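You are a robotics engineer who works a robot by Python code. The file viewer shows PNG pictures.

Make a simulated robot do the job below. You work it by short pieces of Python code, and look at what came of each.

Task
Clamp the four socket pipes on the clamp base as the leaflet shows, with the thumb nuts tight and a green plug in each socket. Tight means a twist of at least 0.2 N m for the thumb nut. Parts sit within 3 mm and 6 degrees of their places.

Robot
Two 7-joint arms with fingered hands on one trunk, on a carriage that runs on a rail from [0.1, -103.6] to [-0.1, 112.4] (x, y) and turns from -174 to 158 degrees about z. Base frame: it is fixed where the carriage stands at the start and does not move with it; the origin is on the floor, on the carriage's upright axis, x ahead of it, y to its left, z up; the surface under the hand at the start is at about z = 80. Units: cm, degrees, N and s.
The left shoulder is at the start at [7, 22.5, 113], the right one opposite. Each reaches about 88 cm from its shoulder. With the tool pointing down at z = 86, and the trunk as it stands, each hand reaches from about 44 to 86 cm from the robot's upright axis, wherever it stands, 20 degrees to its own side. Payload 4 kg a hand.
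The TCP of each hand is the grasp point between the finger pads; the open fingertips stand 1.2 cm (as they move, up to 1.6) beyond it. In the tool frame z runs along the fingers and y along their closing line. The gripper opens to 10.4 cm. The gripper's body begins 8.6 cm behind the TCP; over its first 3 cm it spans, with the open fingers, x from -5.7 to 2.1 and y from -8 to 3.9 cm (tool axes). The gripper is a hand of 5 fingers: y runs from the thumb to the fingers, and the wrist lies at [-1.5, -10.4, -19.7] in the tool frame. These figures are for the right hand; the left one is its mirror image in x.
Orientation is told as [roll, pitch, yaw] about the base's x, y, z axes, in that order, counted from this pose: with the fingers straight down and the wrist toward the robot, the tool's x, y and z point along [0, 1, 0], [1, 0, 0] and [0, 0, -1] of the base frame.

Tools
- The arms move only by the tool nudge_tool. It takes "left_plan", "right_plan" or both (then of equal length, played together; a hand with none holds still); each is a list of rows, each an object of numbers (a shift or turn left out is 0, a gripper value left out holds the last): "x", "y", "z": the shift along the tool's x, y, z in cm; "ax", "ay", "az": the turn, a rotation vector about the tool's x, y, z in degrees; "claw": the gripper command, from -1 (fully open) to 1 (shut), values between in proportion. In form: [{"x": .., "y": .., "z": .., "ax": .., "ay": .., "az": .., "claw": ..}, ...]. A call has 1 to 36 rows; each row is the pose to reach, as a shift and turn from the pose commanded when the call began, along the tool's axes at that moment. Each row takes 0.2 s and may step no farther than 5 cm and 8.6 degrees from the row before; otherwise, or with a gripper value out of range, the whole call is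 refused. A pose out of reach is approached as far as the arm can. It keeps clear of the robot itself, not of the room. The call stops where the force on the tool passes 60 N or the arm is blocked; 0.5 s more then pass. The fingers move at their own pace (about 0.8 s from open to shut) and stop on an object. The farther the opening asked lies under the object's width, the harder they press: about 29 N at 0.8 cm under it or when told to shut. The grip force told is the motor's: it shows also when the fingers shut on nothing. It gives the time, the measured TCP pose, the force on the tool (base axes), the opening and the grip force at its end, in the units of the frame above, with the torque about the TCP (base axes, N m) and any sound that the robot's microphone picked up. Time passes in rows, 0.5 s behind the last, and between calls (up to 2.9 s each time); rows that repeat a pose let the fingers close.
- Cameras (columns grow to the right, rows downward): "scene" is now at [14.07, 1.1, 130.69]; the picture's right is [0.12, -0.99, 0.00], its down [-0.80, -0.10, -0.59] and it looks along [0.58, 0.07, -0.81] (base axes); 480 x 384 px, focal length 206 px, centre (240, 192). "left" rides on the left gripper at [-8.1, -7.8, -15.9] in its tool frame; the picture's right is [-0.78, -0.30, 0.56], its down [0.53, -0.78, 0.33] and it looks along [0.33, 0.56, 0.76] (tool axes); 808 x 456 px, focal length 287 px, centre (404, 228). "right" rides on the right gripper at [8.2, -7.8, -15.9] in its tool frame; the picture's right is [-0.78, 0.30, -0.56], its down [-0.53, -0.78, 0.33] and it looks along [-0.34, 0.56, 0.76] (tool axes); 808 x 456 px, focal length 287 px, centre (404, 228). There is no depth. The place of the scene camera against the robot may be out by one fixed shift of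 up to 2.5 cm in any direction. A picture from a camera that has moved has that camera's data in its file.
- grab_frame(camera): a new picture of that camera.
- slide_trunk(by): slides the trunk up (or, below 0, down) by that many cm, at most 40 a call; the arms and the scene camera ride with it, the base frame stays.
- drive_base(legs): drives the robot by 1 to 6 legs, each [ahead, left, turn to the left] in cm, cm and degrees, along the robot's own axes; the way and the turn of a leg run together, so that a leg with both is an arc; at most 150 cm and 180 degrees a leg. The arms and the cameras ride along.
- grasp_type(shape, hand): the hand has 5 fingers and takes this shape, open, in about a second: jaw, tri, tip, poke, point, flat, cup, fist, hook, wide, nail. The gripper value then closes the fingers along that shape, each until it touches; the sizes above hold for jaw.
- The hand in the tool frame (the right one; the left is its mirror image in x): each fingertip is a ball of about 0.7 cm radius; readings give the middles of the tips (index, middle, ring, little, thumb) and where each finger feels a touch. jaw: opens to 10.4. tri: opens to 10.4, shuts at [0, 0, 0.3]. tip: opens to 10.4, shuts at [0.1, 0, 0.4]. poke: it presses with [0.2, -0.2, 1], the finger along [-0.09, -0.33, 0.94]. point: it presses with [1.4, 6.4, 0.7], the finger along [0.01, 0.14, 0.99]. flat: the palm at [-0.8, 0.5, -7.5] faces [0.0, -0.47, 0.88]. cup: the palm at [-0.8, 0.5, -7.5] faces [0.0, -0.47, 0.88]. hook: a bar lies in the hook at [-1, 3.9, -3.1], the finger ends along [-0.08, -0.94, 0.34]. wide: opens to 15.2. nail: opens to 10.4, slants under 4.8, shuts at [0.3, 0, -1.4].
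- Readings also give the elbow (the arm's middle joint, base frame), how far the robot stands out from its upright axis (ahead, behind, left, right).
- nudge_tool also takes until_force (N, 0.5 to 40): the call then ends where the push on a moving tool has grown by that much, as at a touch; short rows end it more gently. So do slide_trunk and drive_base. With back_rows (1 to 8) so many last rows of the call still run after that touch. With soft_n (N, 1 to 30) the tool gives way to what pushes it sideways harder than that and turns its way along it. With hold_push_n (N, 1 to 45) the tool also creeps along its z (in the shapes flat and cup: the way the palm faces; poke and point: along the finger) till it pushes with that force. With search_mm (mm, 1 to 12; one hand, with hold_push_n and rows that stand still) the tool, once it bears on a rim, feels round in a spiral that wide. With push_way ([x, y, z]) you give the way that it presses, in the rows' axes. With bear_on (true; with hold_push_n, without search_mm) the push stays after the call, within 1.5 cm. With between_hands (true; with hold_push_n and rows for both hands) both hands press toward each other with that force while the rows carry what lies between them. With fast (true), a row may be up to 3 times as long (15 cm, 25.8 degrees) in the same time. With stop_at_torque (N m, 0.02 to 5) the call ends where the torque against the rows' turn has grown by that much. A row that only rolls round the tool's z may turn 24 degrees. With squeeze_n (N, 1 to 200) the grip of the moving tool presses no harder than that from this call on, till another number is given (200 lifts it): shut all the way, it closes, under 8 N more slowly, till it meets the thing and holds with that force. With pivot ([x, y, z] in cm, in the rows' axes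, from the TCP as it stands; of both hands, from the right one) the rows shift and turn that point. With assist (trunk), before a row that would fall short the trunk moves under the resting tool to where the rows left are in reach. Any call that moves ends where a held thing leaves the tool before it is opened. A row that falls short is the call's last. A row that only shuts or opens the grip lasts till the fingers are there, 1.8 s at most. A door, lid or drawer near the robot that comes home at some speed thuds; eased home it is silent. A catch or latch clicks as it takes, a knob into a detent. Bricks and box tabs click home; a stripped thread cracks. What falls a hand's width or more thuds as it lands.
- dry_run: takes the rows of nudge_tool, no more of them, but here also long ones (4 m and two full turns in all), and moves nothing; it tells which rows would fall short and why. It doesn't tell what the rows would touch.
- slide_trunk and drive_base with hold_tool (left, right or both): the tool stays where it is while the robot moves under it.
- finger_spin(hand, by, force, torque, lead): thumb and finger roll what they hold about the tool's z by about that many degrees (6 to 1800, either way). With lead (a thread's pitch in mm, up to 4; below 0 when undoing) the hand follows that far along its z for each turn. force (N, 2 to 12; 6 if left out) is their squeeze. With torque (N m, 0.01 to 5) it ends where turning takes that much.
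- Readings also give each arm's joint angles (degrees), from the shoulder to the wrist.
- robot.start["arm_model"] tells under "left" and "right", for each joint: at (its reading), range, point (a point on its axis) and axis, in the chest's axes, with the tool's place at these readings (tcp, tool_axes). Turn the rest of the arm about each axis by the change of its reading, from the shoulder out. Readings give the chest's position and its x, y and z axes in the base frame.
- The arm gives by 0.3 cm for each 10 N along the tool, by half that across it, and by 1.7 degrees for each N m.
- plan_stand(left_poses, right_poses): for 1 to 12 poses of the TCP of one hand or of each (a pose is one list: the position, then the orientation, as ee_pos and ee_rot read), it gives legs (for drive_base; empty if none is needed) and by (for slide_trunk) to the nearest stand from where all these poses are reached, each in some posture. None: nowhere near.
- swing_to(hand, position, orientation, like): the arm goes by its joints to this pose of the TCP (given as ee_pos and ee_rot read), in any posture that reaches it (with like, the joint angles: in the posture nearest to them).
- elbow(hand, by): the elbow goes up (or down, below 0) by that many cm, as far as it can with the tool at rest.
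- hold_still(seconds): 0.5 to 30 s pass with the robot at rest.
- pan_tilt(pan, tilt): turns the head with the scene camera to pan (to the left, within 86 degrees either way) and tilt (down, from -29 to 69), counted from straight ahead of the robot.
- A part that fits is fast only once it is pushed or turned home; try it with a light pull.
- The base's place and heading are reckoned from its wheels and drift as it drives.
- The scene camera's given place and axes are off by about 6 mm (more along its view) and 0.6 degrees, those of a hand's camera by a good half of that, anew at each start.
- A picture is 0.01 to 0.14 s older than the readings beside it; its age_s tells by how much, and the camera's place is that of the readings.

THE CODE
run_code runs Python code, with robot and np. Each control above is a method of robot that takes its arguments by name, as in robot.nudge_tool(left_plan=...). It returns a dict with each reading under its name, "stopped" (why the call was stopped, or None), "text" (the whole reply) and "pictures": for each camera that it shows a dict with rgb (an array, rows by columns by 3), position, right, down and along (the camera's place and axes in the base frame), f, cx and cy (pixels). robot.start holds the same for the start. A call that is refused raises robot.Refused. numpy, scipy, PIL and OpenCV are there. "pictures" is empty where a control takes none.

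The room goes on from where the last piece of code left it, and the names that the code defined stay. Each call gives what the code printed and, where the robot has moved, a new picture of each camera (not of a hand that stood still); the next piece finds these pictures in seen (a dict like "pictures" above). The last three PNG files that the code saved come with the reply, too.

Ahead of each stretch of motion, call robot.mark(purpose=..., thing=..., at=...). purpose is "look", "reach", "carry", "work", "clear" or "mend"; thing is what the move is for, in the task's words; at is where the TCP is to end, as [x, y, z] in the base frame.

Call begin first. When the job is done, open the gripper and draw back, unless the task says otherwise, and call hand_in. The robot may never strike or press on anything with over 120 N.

Request:
begin()

```text
The code runs in /workdir/runs/start0.
clock: 0.0
left_ee_pos: [52.03, 23.48, 107.55]
left_ee_rot: [0.0, 0.0, 0.0]
left_wrist_force: [0.4, -0.7, 0.3]
left_ft_torque: [0.01, 0.04, 0.01]
left_width: 10.37
left_grip_force: 0.0
left_shape: jaw
left_fingertips: [[-0.65, 5.82, 0.27], [1.08, 5.92, 0.4], [2.79, 5.9, -0.05], [4.29, 5.69, -1.83], [0.0, -5.94, 0.21]]
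left_joint angles: [65.3, 41.5, -28.9, 117.8, 54.9, -115.2, 44.0]
left_elbow: [31.48, 44.05, 103.47]
right_ee_pos: [55.61, -28.75, 110.43]
right_ee_rot: [0.1, 0.0, 0.1]
right_wrist_force: [-0.3, -1.0, -0.5]
right_ft_torque: [0.0, 0.03, 0.0]
right_width: 10.35
right_grip_force: 0.0
right_shape: jaw
right_fingertips: [[0.63, 5.85, 0.33], [-1.11, 5.93, 0.39], [-2.77, 5.81, -0.01], [-4.31, 5.72, -1.9], [-0.04, -5.84, 0.19]]
right_joint angles: [80.5, 54.4, -45.6, 107.1, -113.0, 100.4, -139.7]
right_elbow: [27.84, -49.17, 110.64]
trunk travel left (down, up): [-62.5, 31.5]
robot x, y, heading: [0.15, 0.23, 0.0]
stands out: [63.1, 22.8, 134.4, 125.6]
chest position: [0.15, -0.09, 113.04]
chest axes: [[1.0, 0.0, 0.0], [0.0, 1.0, 0.0], [0.0, 0.0, 1.0]]
head pan, tilt: [6.9, 54.0]
at 0 s; pictures: scene, right, left
```

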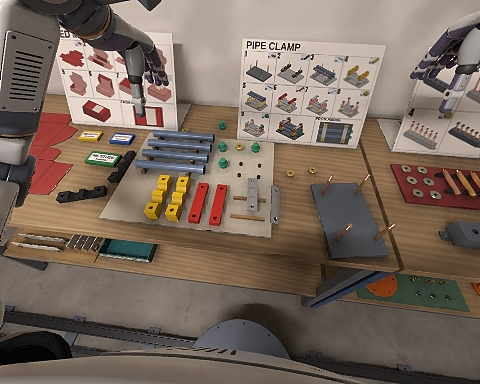

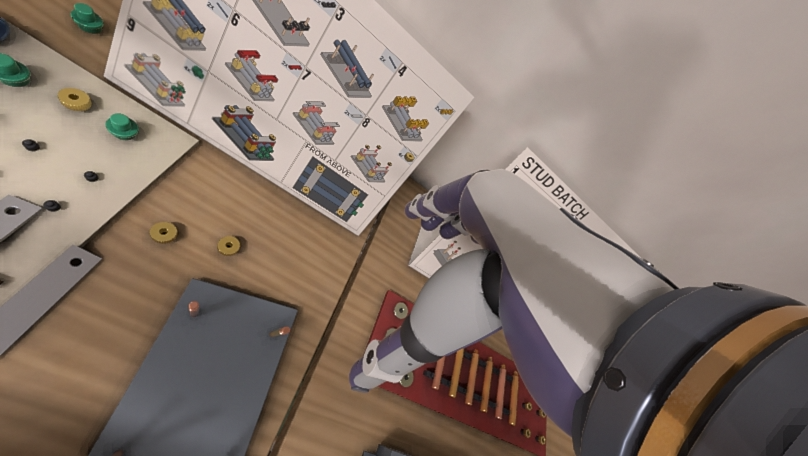

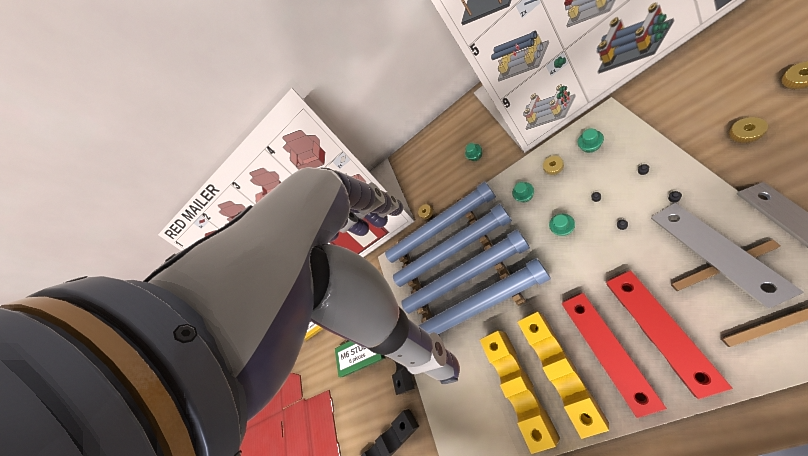

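```python
from PIL import Image
import cv2, os, json
print(os.getcwd())
print(robot.start.keys())
P=robot.start['pictures']
for k,v in P.items():
    print(k,{a:b for a,b in v.items() if a!='rgb'}, v['rgb'].shape)
def crop(pic,box,s,name):
    rgb=pic['rgb'] if isinstance(pic,dict) else pic
    im=Image.fromarray(np.asarray(rgb).astype(np.uint8)).crop(box)
    im=im.resize((int(im.width*s),int(im.height*s)),Image.LANCZOS); im.save(name); return im
crop(P['scene'],(230,30,400,160),7,'a.png')
crop(P['right'],(90,0,490,250),3.5,'b.png')
crop(P['scene'],(40,100,420,280),4,'c.png')
print(robot.start['arm_model'])
```

```text
/workdir/runs/start0
dict_keys(['stopped', 'text', 'clock', 'left_ee_pos', 'left_ee_rot', 'left_wrist_force', 'left_ft_torque', 'left_width', 'left_grip_force', 'left_shape', 'left_fingertips', 'left_joint angles', 'left_elbow', 'right_ee_pos', 'right_ee_rot', 'right_wrist_force', 'right_ft_torque', 'right_width', 'right_grip_force', 'right_shape', 'right_fingertips', 'right_joint angles', 'right_elbow', 'trunk travel left (down, up)', 'robot x, y, heading', 'stands out', 'chest position', 'chest axes', 'head pan, tilt', 'pictures', 'arm_model'])
scene {'position': array([ 14.07,   1.1 , 130.69]), 'right': array([ 0.1199, -0.9928,  0.    ]), 'down': array([-0.803, -0.097, -0.588]), 'along': array([ 0.5837,  0.0705, -0.8089]), 'f': 206.3, 'cx': 240.0, 'cy': 192.0, 'age_s': 0.045} (384, 480, 3)
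right {'position': array([ 47.62, -20.64, 126.34]), 'right': array([ 0.2974, -0.7759,  0.5563]), 'down': array([-0.7767, -0.5355, -0.3315]), 'along': array([ 0.5552, -0.3336, -0.762 ]), 'f': 286.7, 'cx': 404.0, 'cy': 228.0, 'age_s': 0.052} (456, 808, 3)
left {'position': array([ 44.21,  15.43, 123.34]), 'right': array([-0.2947, -0.7763, -0.5573]), 'down': array([-0.7767,  0.5343, -0.3335]), 'along': array([ 0.5567,  0.3346, -0.7604]), 'f': 286.7, 'cx': 404.0, 'cy': 228.0, 'age_s': 0.034} (456, 808, 3)
{'left': {'at': [65.35, 41.55, -28.89, 117.77, 54.89, -115.17, 44.02], 'range': [[-66.0, 170.0], [-23.0, 147.0], [-147.0, 147.0], [2.0, 144.0], [-164.0, 164.0], [-115.0, 115.0], [-172.0, 172.0]], 'point': [[7.0, 15.5, 0.0], [7.0, 22.5, 0.0], [13.94, 29.26, -3.18], [31.44, 44.33, -9.29], [35.96, 38.72, -1.74], [41.7, 25.04, 14.18], [45.01, 25.04, 9.79]], 'axis': [[0.0, -1.0, 0.0], [0.4171, 0.0, 0.9089], [-0.6802, -0.6632, 0.3121], [0.3263, -0.6553, -0.6813], [-0.2639, 0.6289, -0.7313], [-0.5549, -0.7191, -0.4182], [-0.6018, 0.0, 0.7986]], 'slides': [False, False, False, False, False, False, False], 'tcp': [52.14, 23.54, -5.55], 'tool_axes': [[-0.0001, 1.0, 0.0], [1.0, 0.0001, 0.0], [0.0, 0.0, -1.0]]}, 'right': {'at': [80.5, 54.41, -45.55, 107.13, -113.03, 100.45, -139.65], 'range': [[-66.0, 170.0], [-23.0, 147.0], [-147.0, 147.0], [2.0, 144.0], [-164.0, 164.0], [-115.0, 115.0], [-172.0, 172.0]], 'point': [[7.0, -15.5, 0.0], [7.0, -22.5, 0.0], [12.85, -30.8, -0.98], [27.89, -49.32, -2.08], [34.4, -44.11, 4.2], [45.03, -30.26, 17.19], [48.34, -30.25, 12.79]], 'axis': [[0.0, -1.0, 0.0], [-0.165, 0.0, -0.9863], [0.574, -0.8132, -0.096], [-0.4438, -0.4075, 0.7981], [0.4886, 0.6365, 0.5967], [-0.5177, 0.7621, -0.3889], [0.602, 0.0014, -0.7985]], 'slides': [False, False, False, False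, False, False, False], 'tcp': [55.48, -28.73, -2.53], 'tool_axes': [[-0.001, 1.0, 0.0011], [1.0, 0.001, 0.0003], [0.0003, 0.0011, -1.0]]}}
at 0 s; pictures: a.png, b.png, c.png
```

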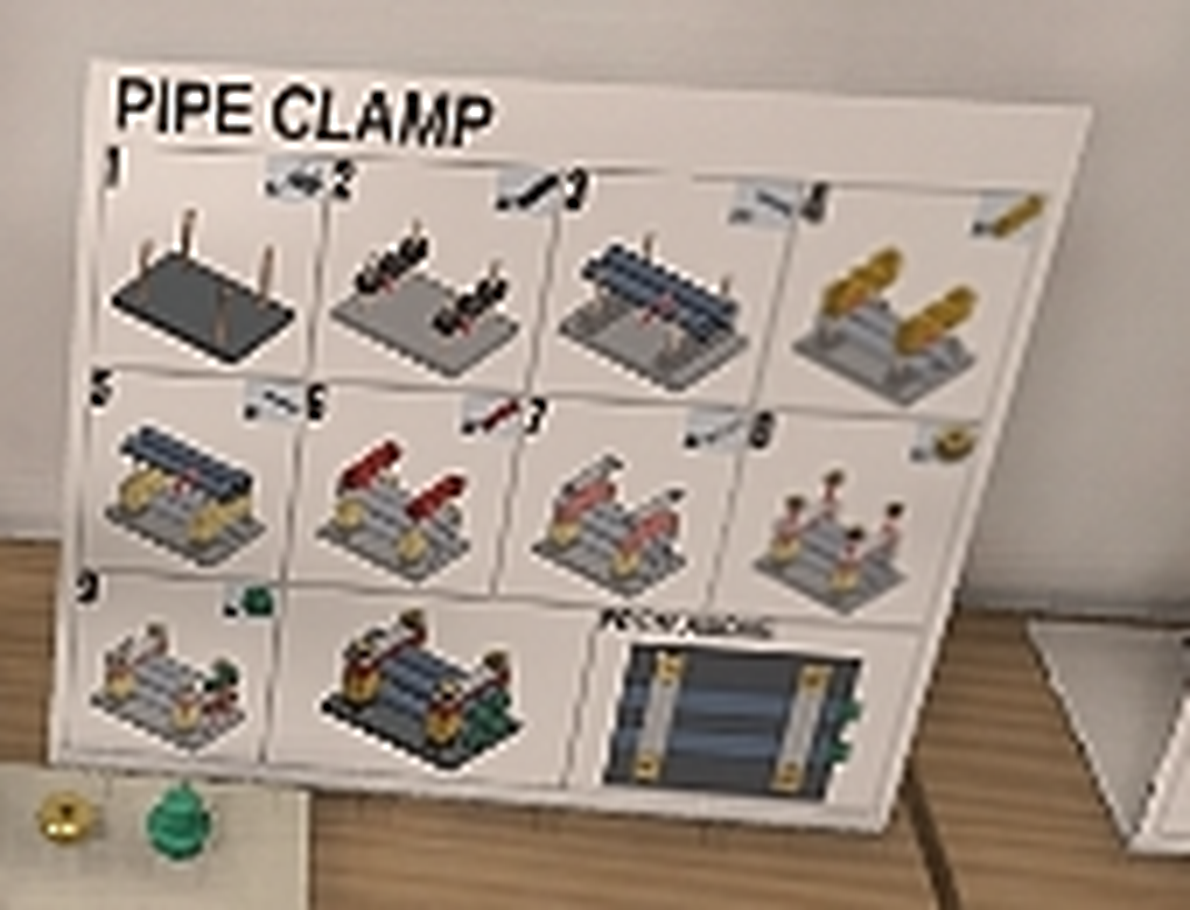

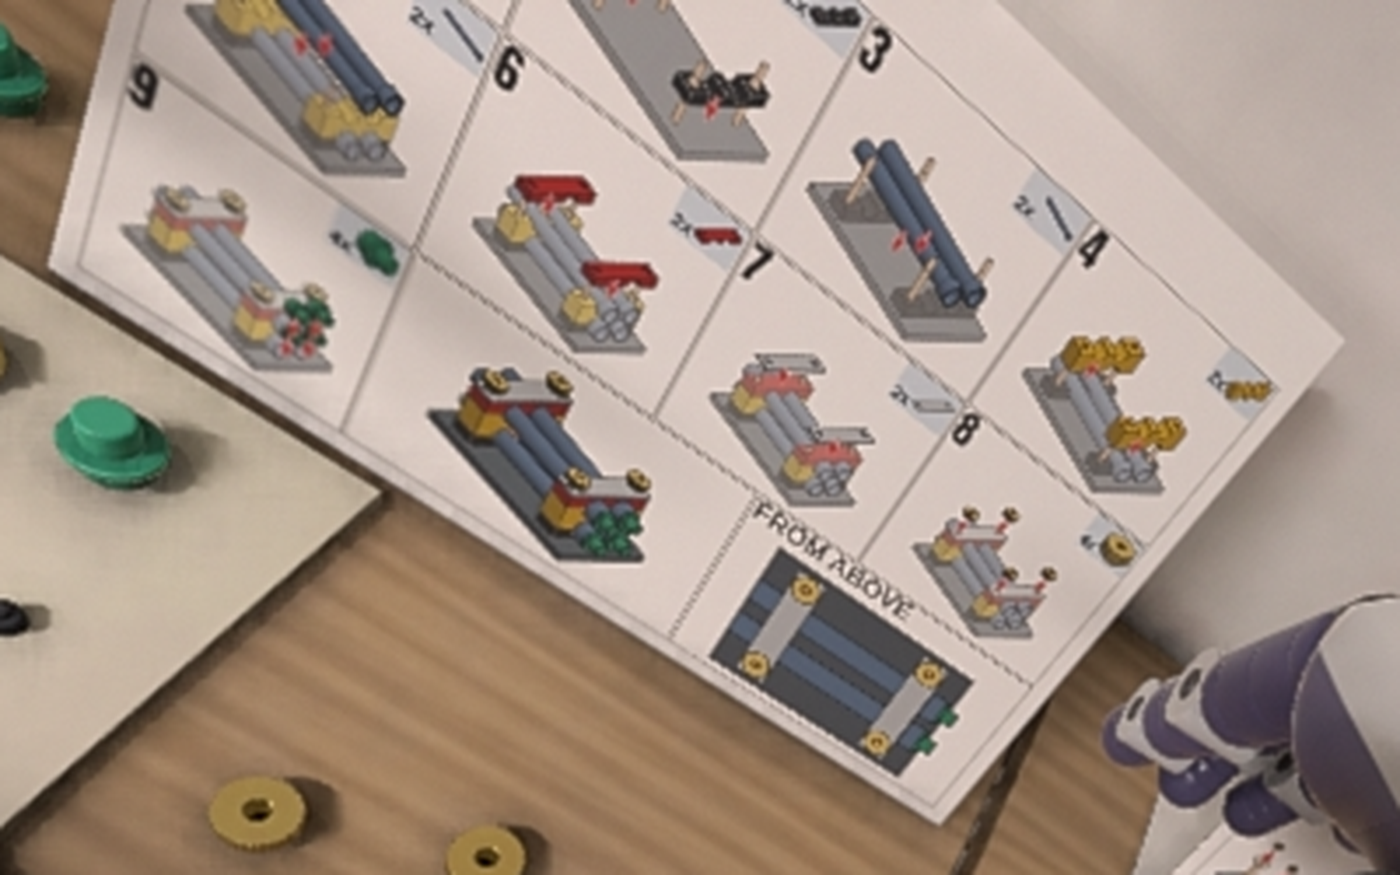

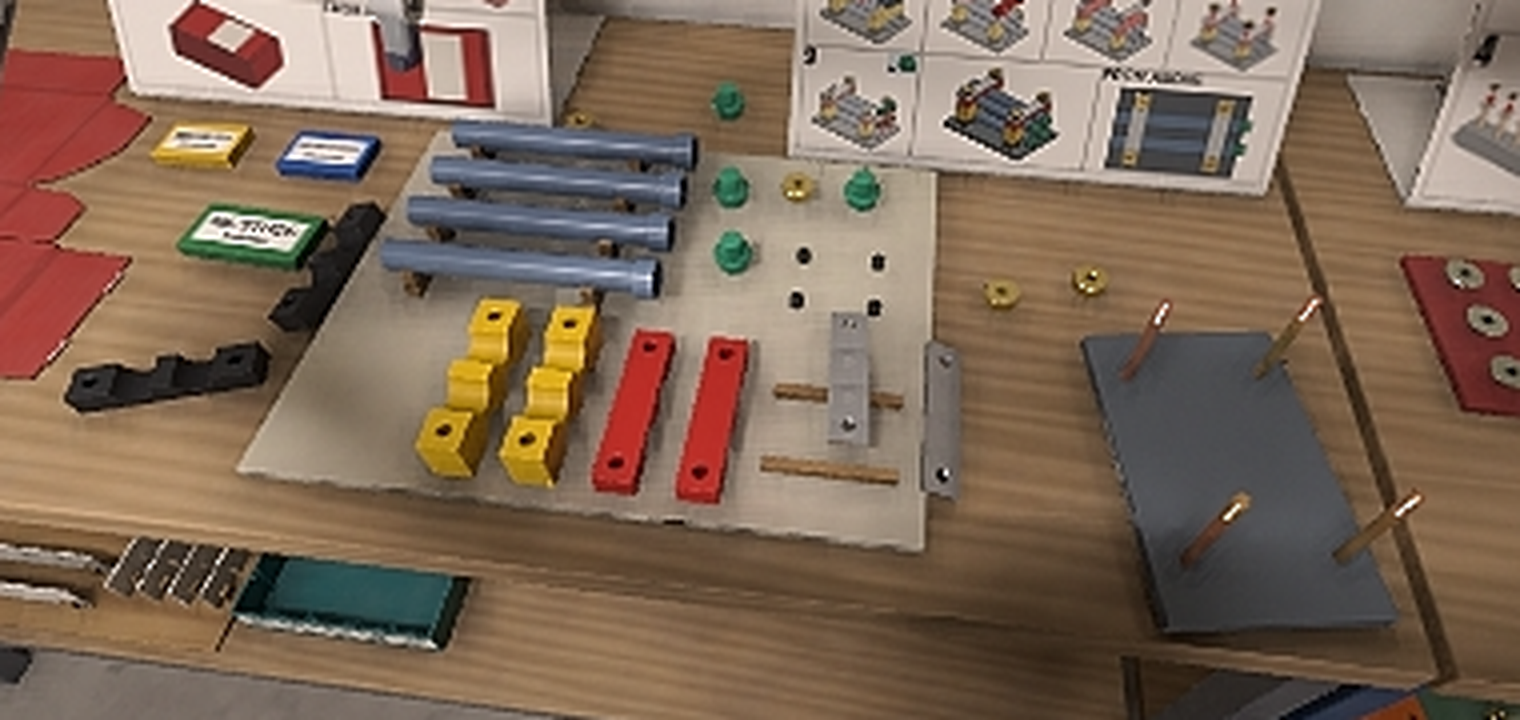

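```python
import time
from scipy.spatial.transform import Rotation as Rot
from PIL import ImageDraw
def ray(p,u,v):
    d=np.array(p['along'])+np.array(p['right'])*(u-p['cx'])/p['f']+np.array(p['down'])*(v-p['cy'])/p['f']
    return np.array(p['position'],float),d/np.linalg.norm(d)
def onz(p,u,v,z):
    o,d=ray(p,u,v); return o+d*(z-o[2])/d[2]
def proj(p,X):
    X=np.asarray(X,float)-np.array(p['position'])
    zz=X@np.array(p['along'])
    return np.stack([p['cx']+p['f']*(X@np.array(p['right']))/zz, p['cy']+p['f']*(X@np.array(p['down']))/zz],-1)
def tri(obs):
    A=np.zeros((3,3));b=np.zeros(3)
    for p,u,v in obs:
        o,d=ray(p,u,v);M=np.eye(3)-np.outer(d,d);A+=M;b+=M@o
    X=np.linalg.solve(A,b)
    return X,[np.round(proj(p,X)-[u,v],1) for p,u,v in obs]
def ortho(p,x0,x1,y0,y1,z,s,name=None,grid=5):
    # up = +x, left = +y
    xs=np.arange(x1,x0,-1/s); ys=np.arange(y1,y0,-1/s)
    Y,X=np.meshgrid(ys,xs)
    W=np.stack([X,Y,np.full_like(X,z)],-1)
    uv=proj(p,W).astype(np.float32)
    im=cv2.remap(np.asarray(p['rgb']).astype(np.uint8),uv[...,0],uv[...,1],cv2.INTER_CUBIC)
    im=Image.fromarray(im); d=ImageDraw.Draw(im,'RGBA')
    if grid:
        for x in np.arange(np.ceil(x0/grid)*grid,x1,grid):
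            d.line([(0,(x1-x)*s),(im.width,(x1-x)*s)],fill=(0,255,255,70)); d.text((2,(x1-x)*s),f'{x:g}',fill=(255,255,0))
        for y in np.arange(np.ceil(y0/grid)*grid,y1,grid):
            d.line([((y1-y)*s,0),((y1-y)*s,im.height)],fill=(0,255,255,70)); d.text(((y1-y)*s+2,2),f'{y:g}',fill=(255,255,0))
    if name: im.save(name)
    return im
P0=P
ortho(P['scene'],25,85,-45,55,80,14,'a.png')
ortho(P['left'],25,85,-45,55,80,14,'b.png')
ortho(P['right'],25,85,-45,55,80,14,'c.png')
```

```text
at 0 s; pictures: a.png, b.png, c.png
```

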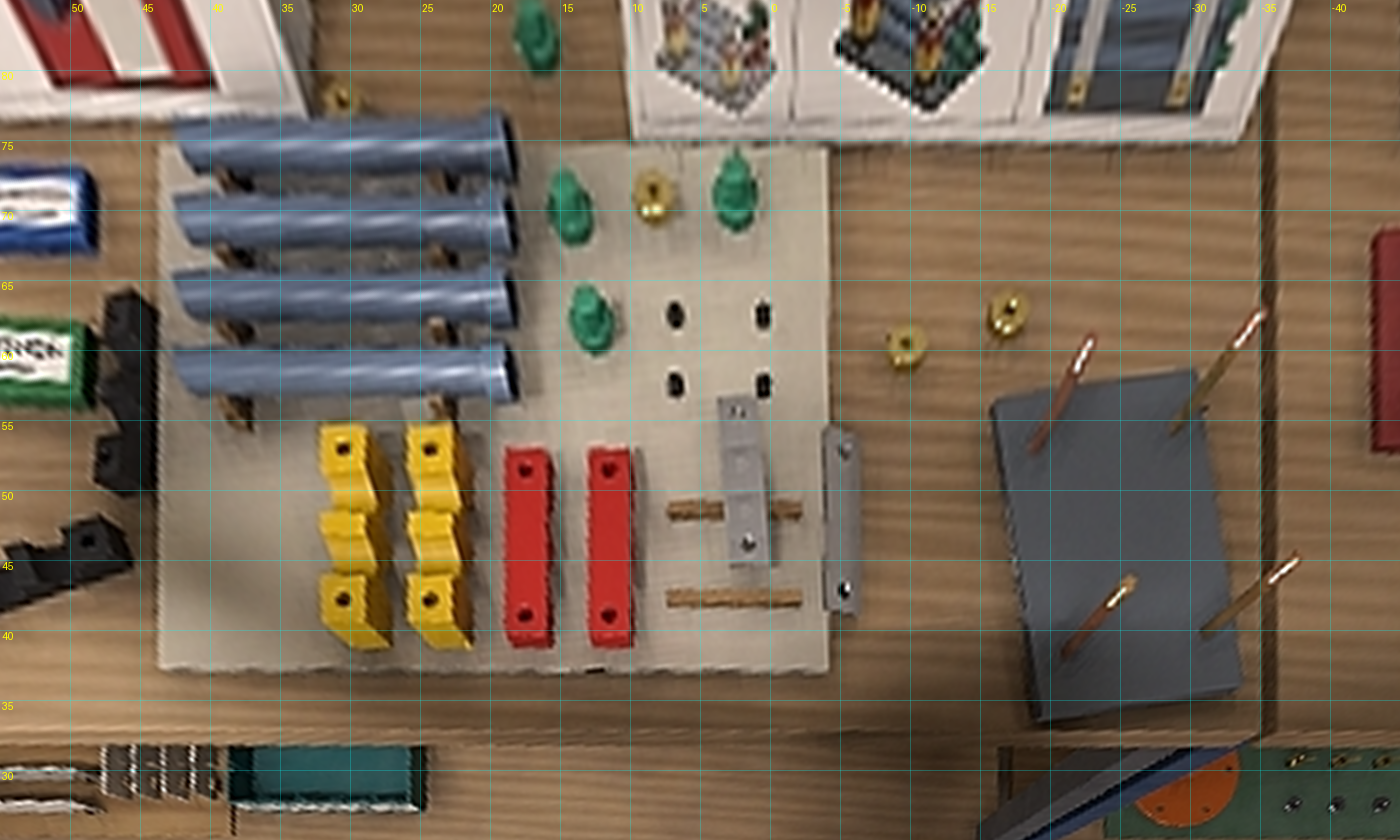

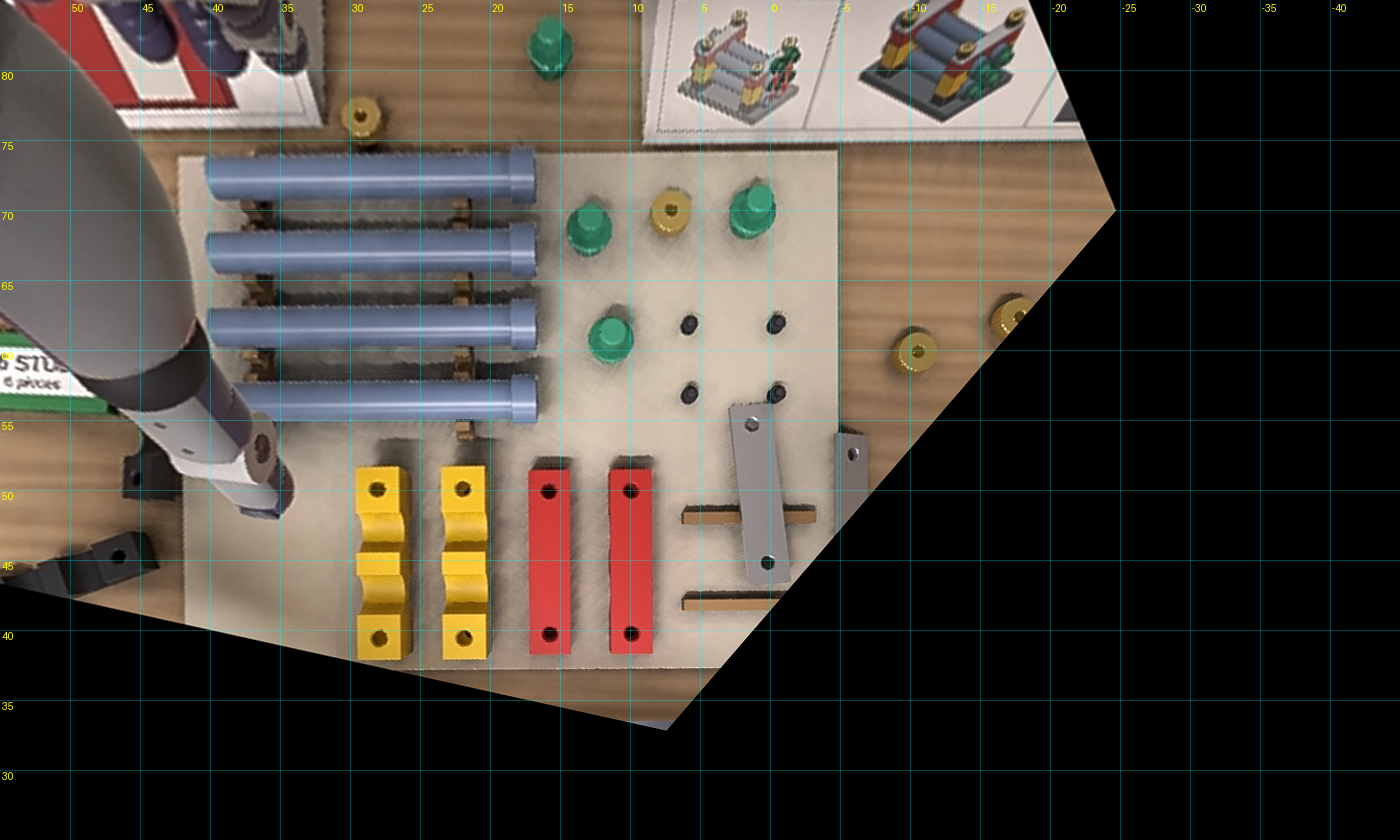

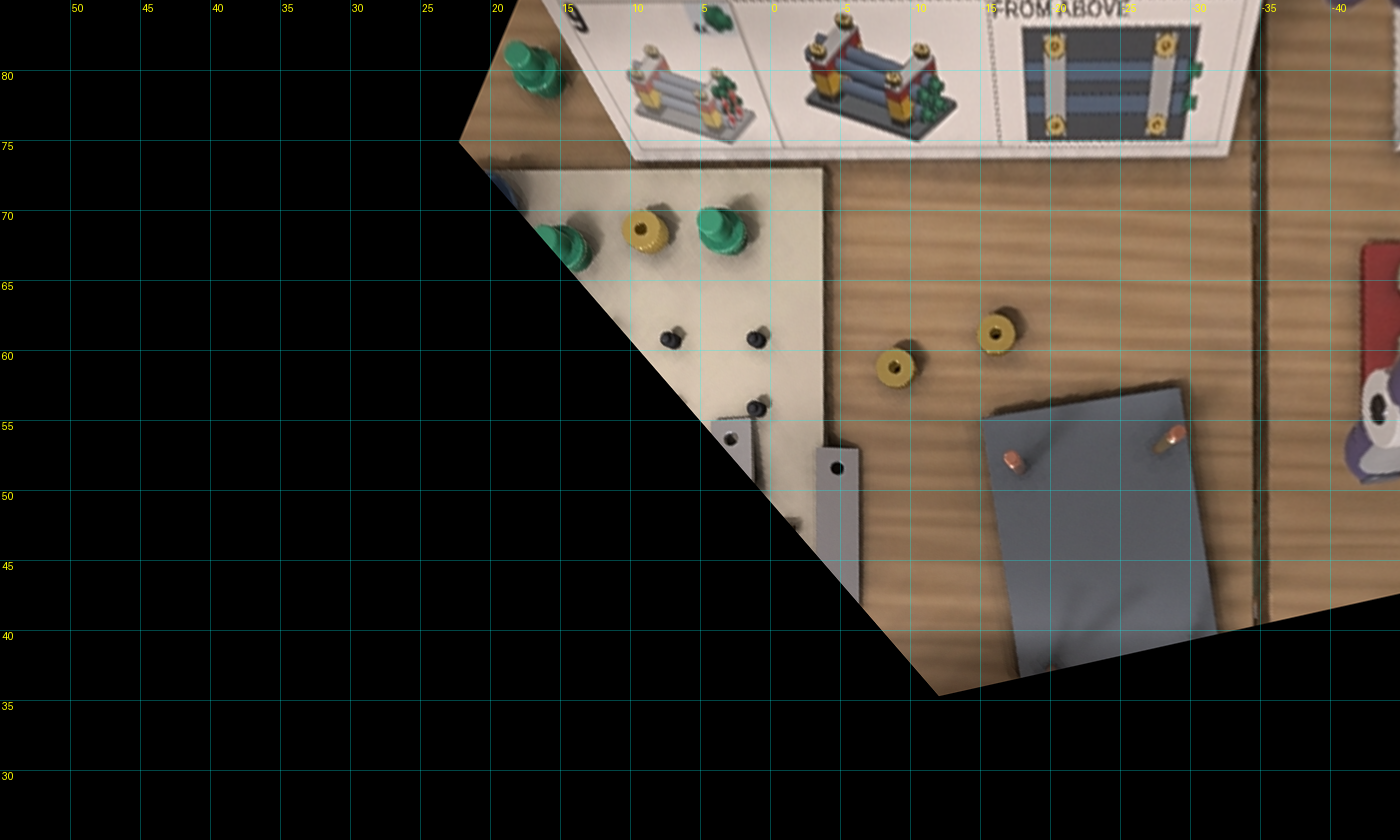

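```python
def avg(cam,n=6):
    ps=[]
    for i in range(n):
        r=robot.grab_frame(camera=cam)
        ps.append(r['pictures'][cam])
    p=dict(ps[-1]); p['rgb']=np.mean([q['rgb'].astype(float) for q in ps],0).round().astype(np.uint8)
    return p
A0={c:avg(c) for c in ['scene','left','right']}
print({c:A0[c]['position'] for c in A0})
# leaflet corners in scene
sc=[(243,38.6),(385.7,45),(356.5,148.7),(237,139)]
for (u,v) in sc[2:]: print(onz(A0['scene'],u,v,80))
crop(A0['right'],(90,0,490,250),3.5,'b.png')
crop(A0['left'],(420,0,808,170),4,'a.png')
crop(A0['left'],(370,110,808,456),3.4,'c.png')
```

```text
{'scene': array([ 14.07,   1.1 , 130.69]), 'left': array([ 44.21,  15.43, 123.34]), 'right': array([ 47.62, -20.64, 126.34])}
[ 74.7032759  -33.63957444  80.        ]
[74.80915136  9.56509341 80.        ]
at 0 s; pictures: b.png, a.png, c.png
```

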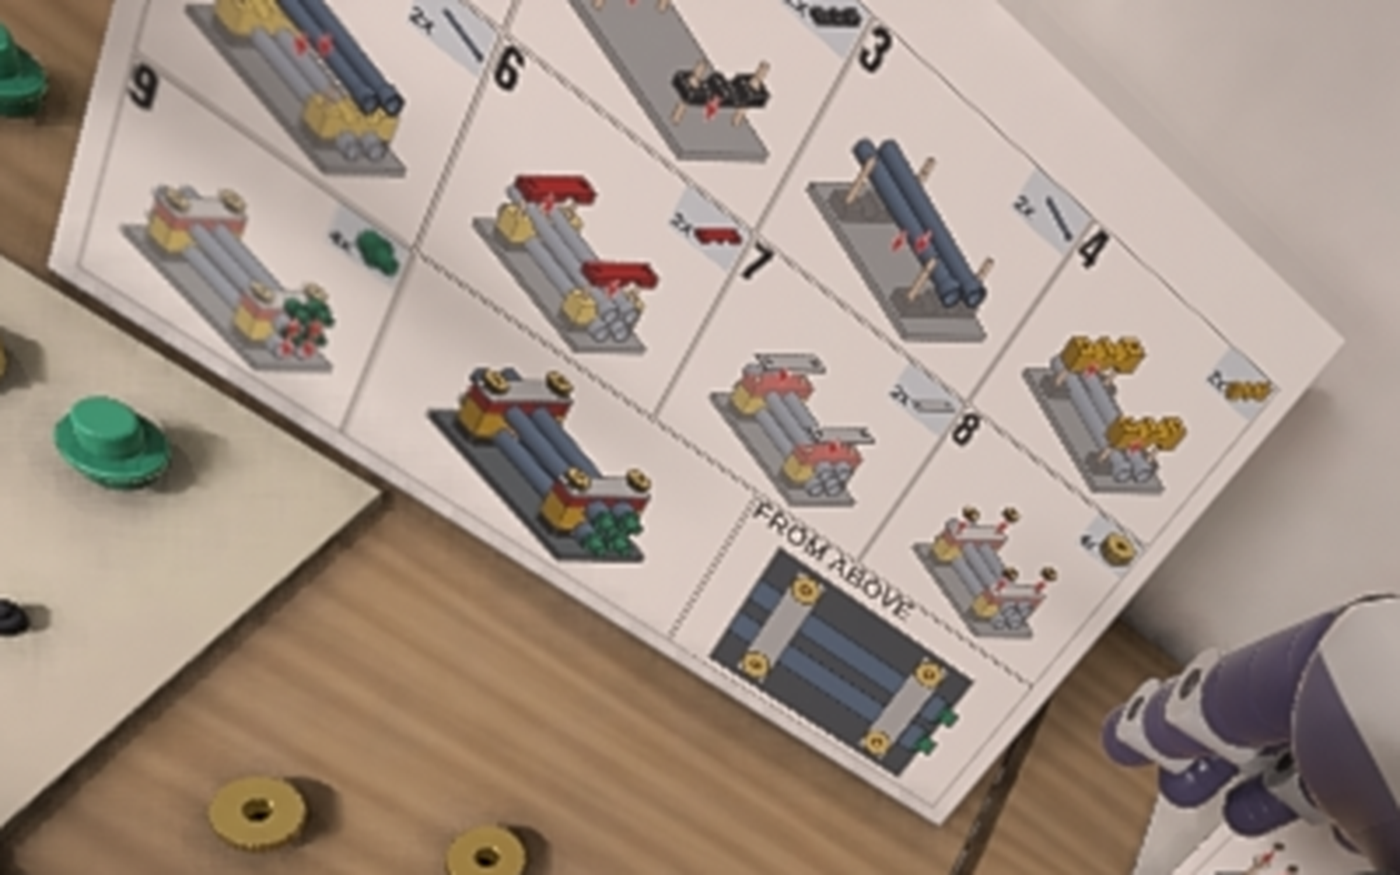

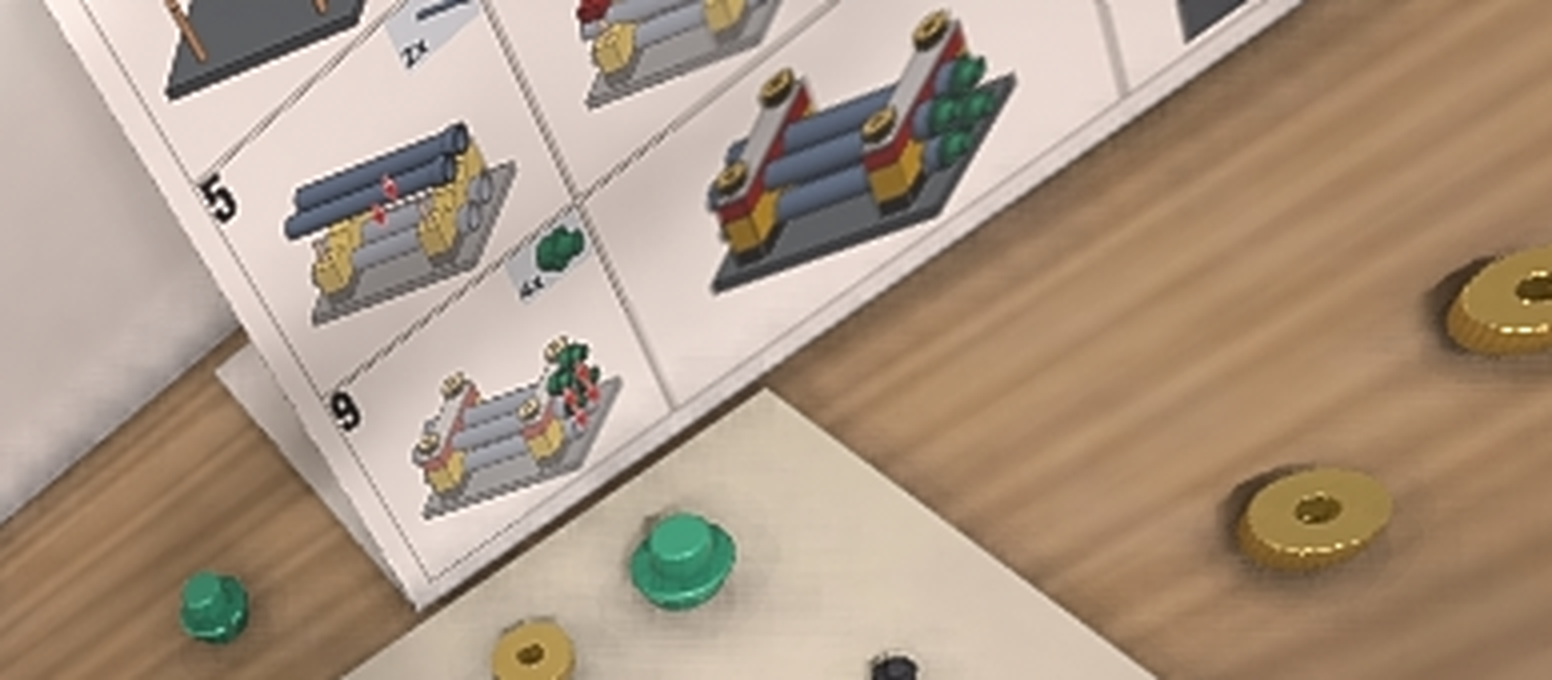

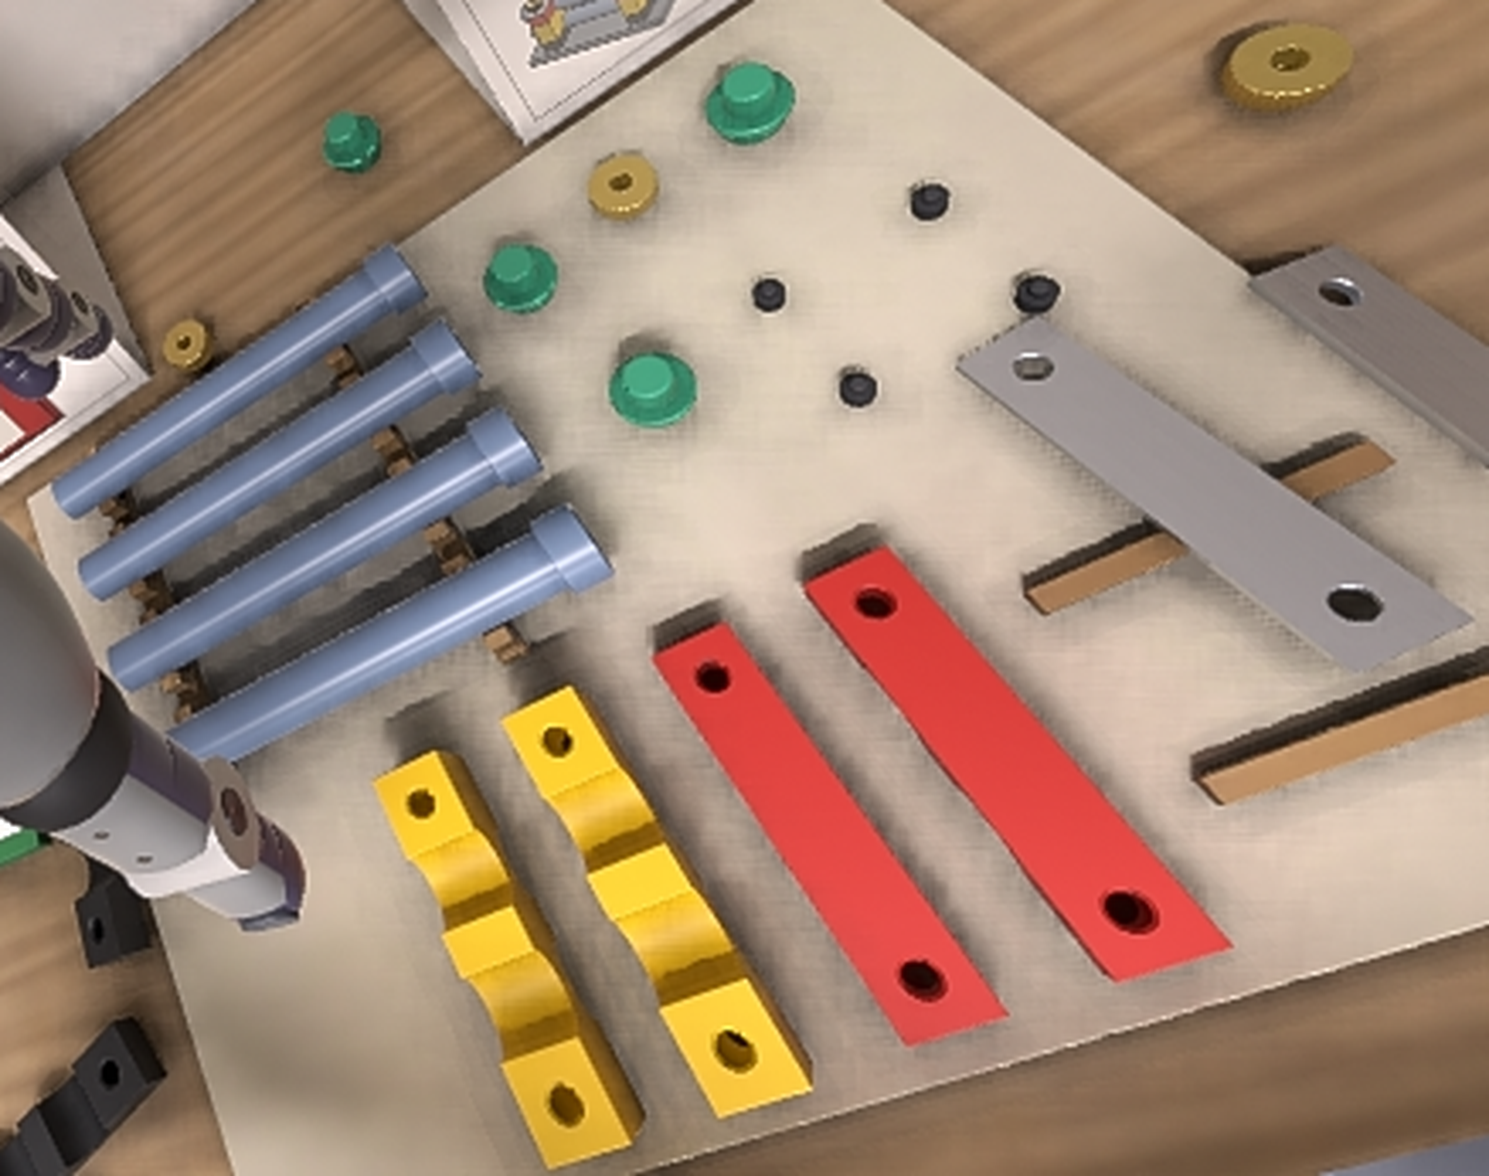

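```python
S,L,Rr=A0['scene'],A0['left'],A0['right']
BL=tri([(S,236.9,139.3),(Rr,104.3,76.6),(L,524.5,152.5)]);BR=tri([(S,356.4,148.9),(Rr,358.6,235.7)]);TR=tri([(S,385.7,45),(Rr,473.7,97.7)])
print(BL,BR,TR)
def rect(p,O,U,V,u0,u1,v0,v1,s):
    us=np.arange(u0,u1,1/s);vs=np.arange(v1,v0,-1/s)
    a,b=np.meshgrid(us,vs)
    W=O+a[...,None]*U+b[...,None]*V
    uv=proj(p,W).astype(np.float32)
    return Image.fromarray(cv2.remap(np.asarray(p['rgb']).astype(np.uint8),uv[...,0],uv[...,1],cv2.INTER_LANCZOS4))
O=BL[0];U=BR[0]-BL[0];print(np.linalg.norm(U));U/=np.linalg.norm(U);V=TR[0]-BR[0];V-=U*(V@U);print(np.linalg.norm(V));V/=np.linalg.norm(V);print(U,V)
rect(Rr,O,U,V,-1,45,-1,32,32).save('a.png')
rect(Rr,O,U,V,10,45,-1,10,42).save('b.png')
crop(S,(295,160,410,275),9,'c.png')
```

```text
(array([73.60719512,  9.28351477, 80.81607223]), [array([0.4, 0.1]), array([ 0.7, -3.3]), array([1.2, 2.1])]) (array([ 73.03839092, -32.53373853,  81.37874794]), [array([-0.4, -0.2]), array([0.4, 0.7])]) (array([ 85.17210125, -31.20828884, 108.22999505]), [array([0.2, 0.5]), array([ 0.1, -1.2])])
41.824906641506445
29.473693361760287
[-0.01359965 -0.99981701  0.01345313] [0.4111584  0.00667266 0.91153949]
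at 0 s; pictures: a.png, b.png, c.png
```

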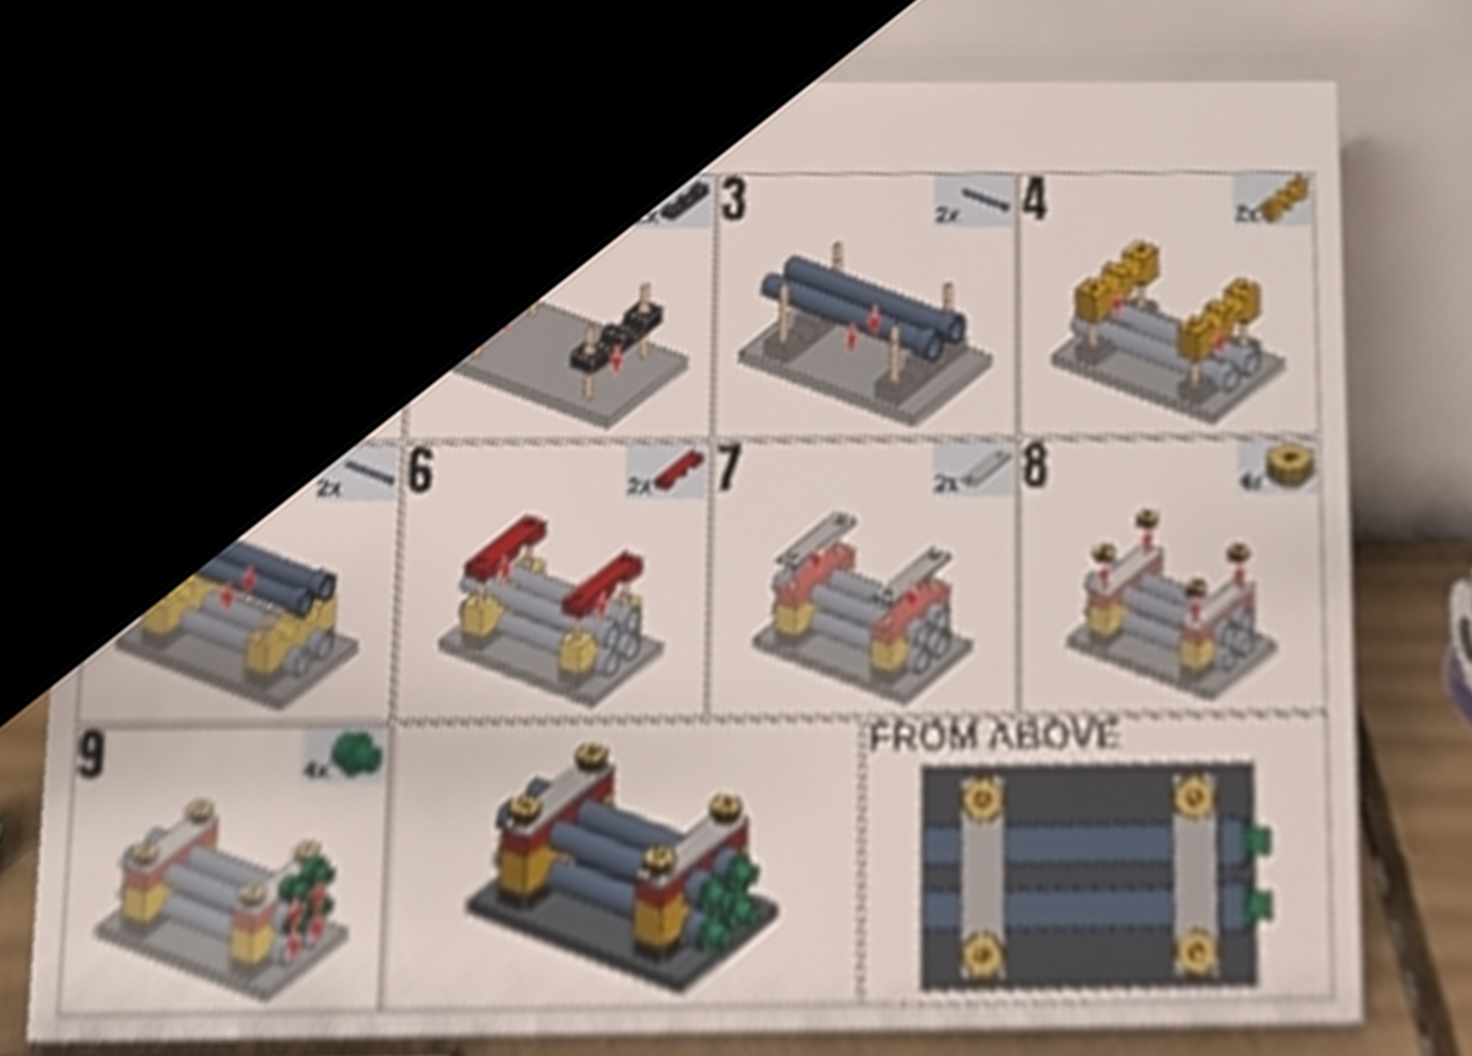

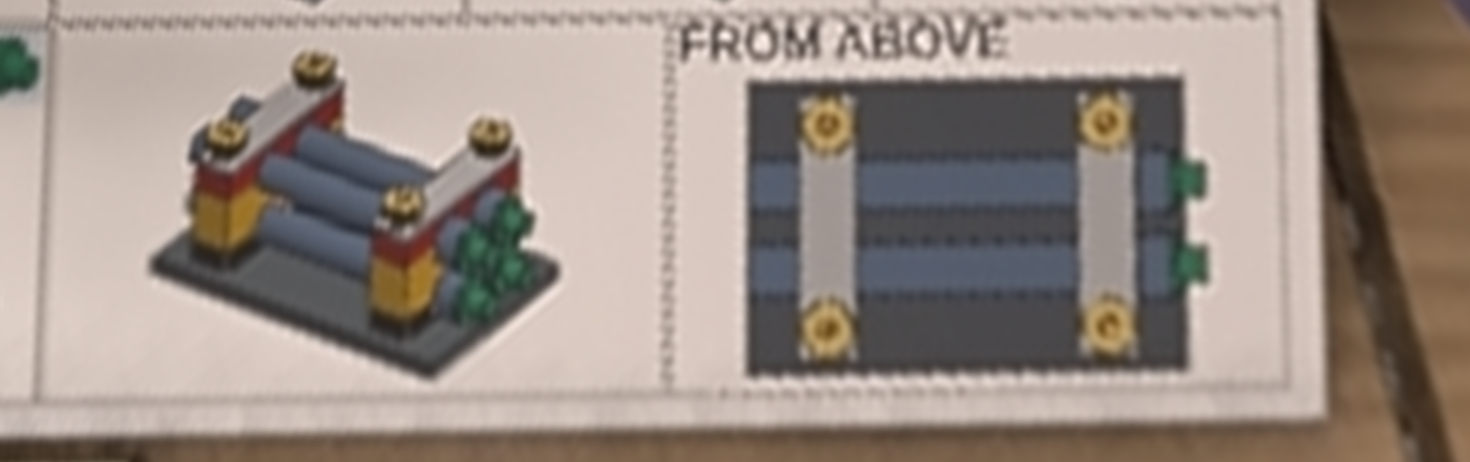

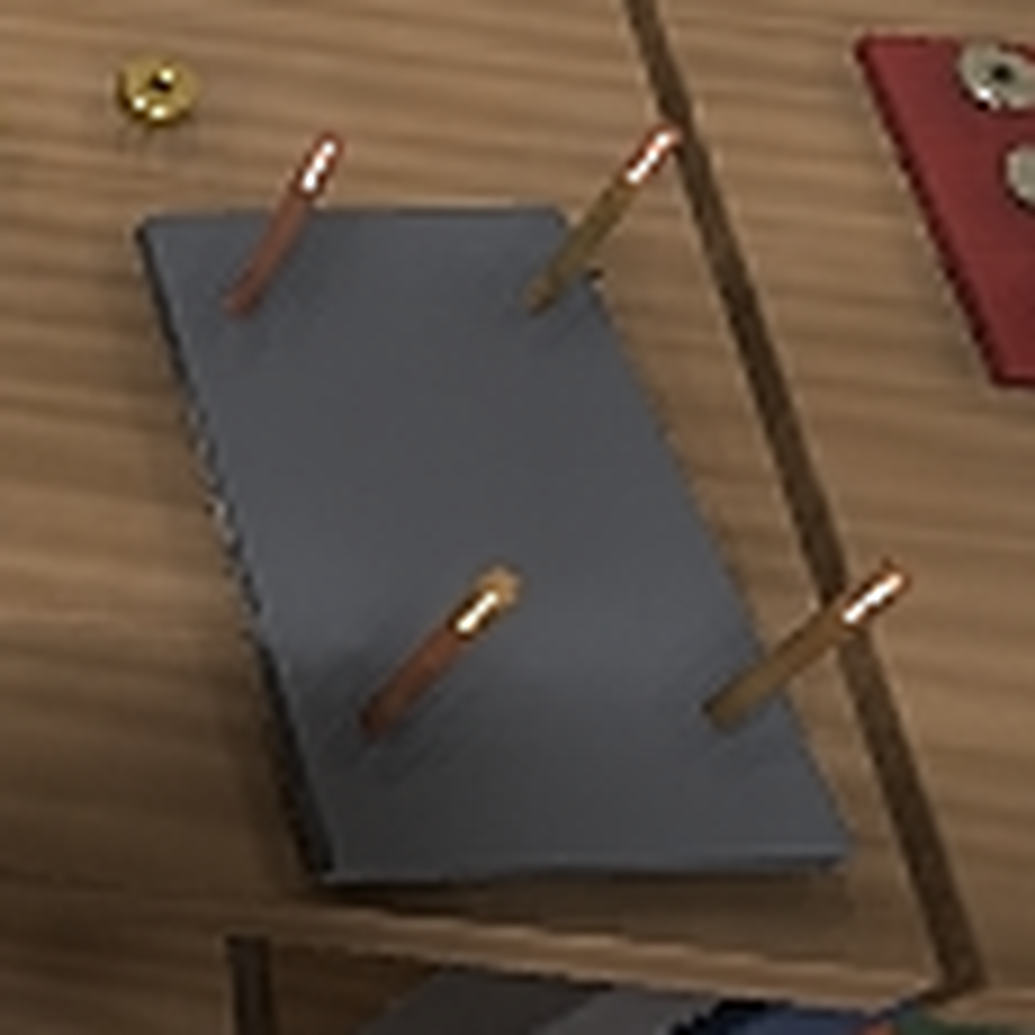

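```python
def zoom(p,cu,cv,r=20,s=12,pts=None,step=5,gain=1.0,gamma=1.0):
    # pixel coordinate convention: pixel i covers [i,i+1)
    u0=int(round(cu-r));v0=int(round(cv-r))
    rgb=np.asarray(p['rgb']).astype(float)
    if gain!=1 or gamma!=1: rgb=np.clip(255*(rgb/255)**gamma*gain,0,255)
    im=Image.fromarray(rgb.astype(np.uint8)).crop((u0,v0,u0+2*r,v0+2*r)).resize((2*r*s,2*r*s),Image.BICUBIC)
    d=ImageDraw.Draw(im,'RGBA')
    for u in range(u0,u0+2*r):
        if u%step==0: d.line([((u-u0)*s,0),((u-u0)*s,6)],fill=(255,255,0)); d.text(((u-u0)*s+1,6),str(u),fill=(255,255,0))
    for v in range(v0,v0+2*r):
        if v%step==0: d.line([(0,(v-v0)*s),(6,(v-v0)*s)],fill=(255,255,0)); d.text((7,(v-v0)*s-5),str(v),fill=(255,255,0))
    if pts is not None:
        for (u,v) in pts:
            x,y=(u-u0)*s,(v-v0)*s; d.ellipse([x-1.5,y-1.5,x+1.5,y+1.5],fill=(0,255,255))
    return im
def sheet(ims,cols,name):
    w=max(i.width for i in ims);h=max(i.height for i in ims)
    out=Image.new('RGB',(w*cols,h*((len(ims)+cols-1)//cols)))
    for k,i in enumerate(ims): out.paste(i,((k%cols)*w,(k//cols)*h))
    out.save(name)
crop(Rr,(0,0,330,456),3,'a.png')
crop(S,(40,110,240,240),7,'b.png')
```

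```text
at 0 s; pictures: a.png, b.png
```

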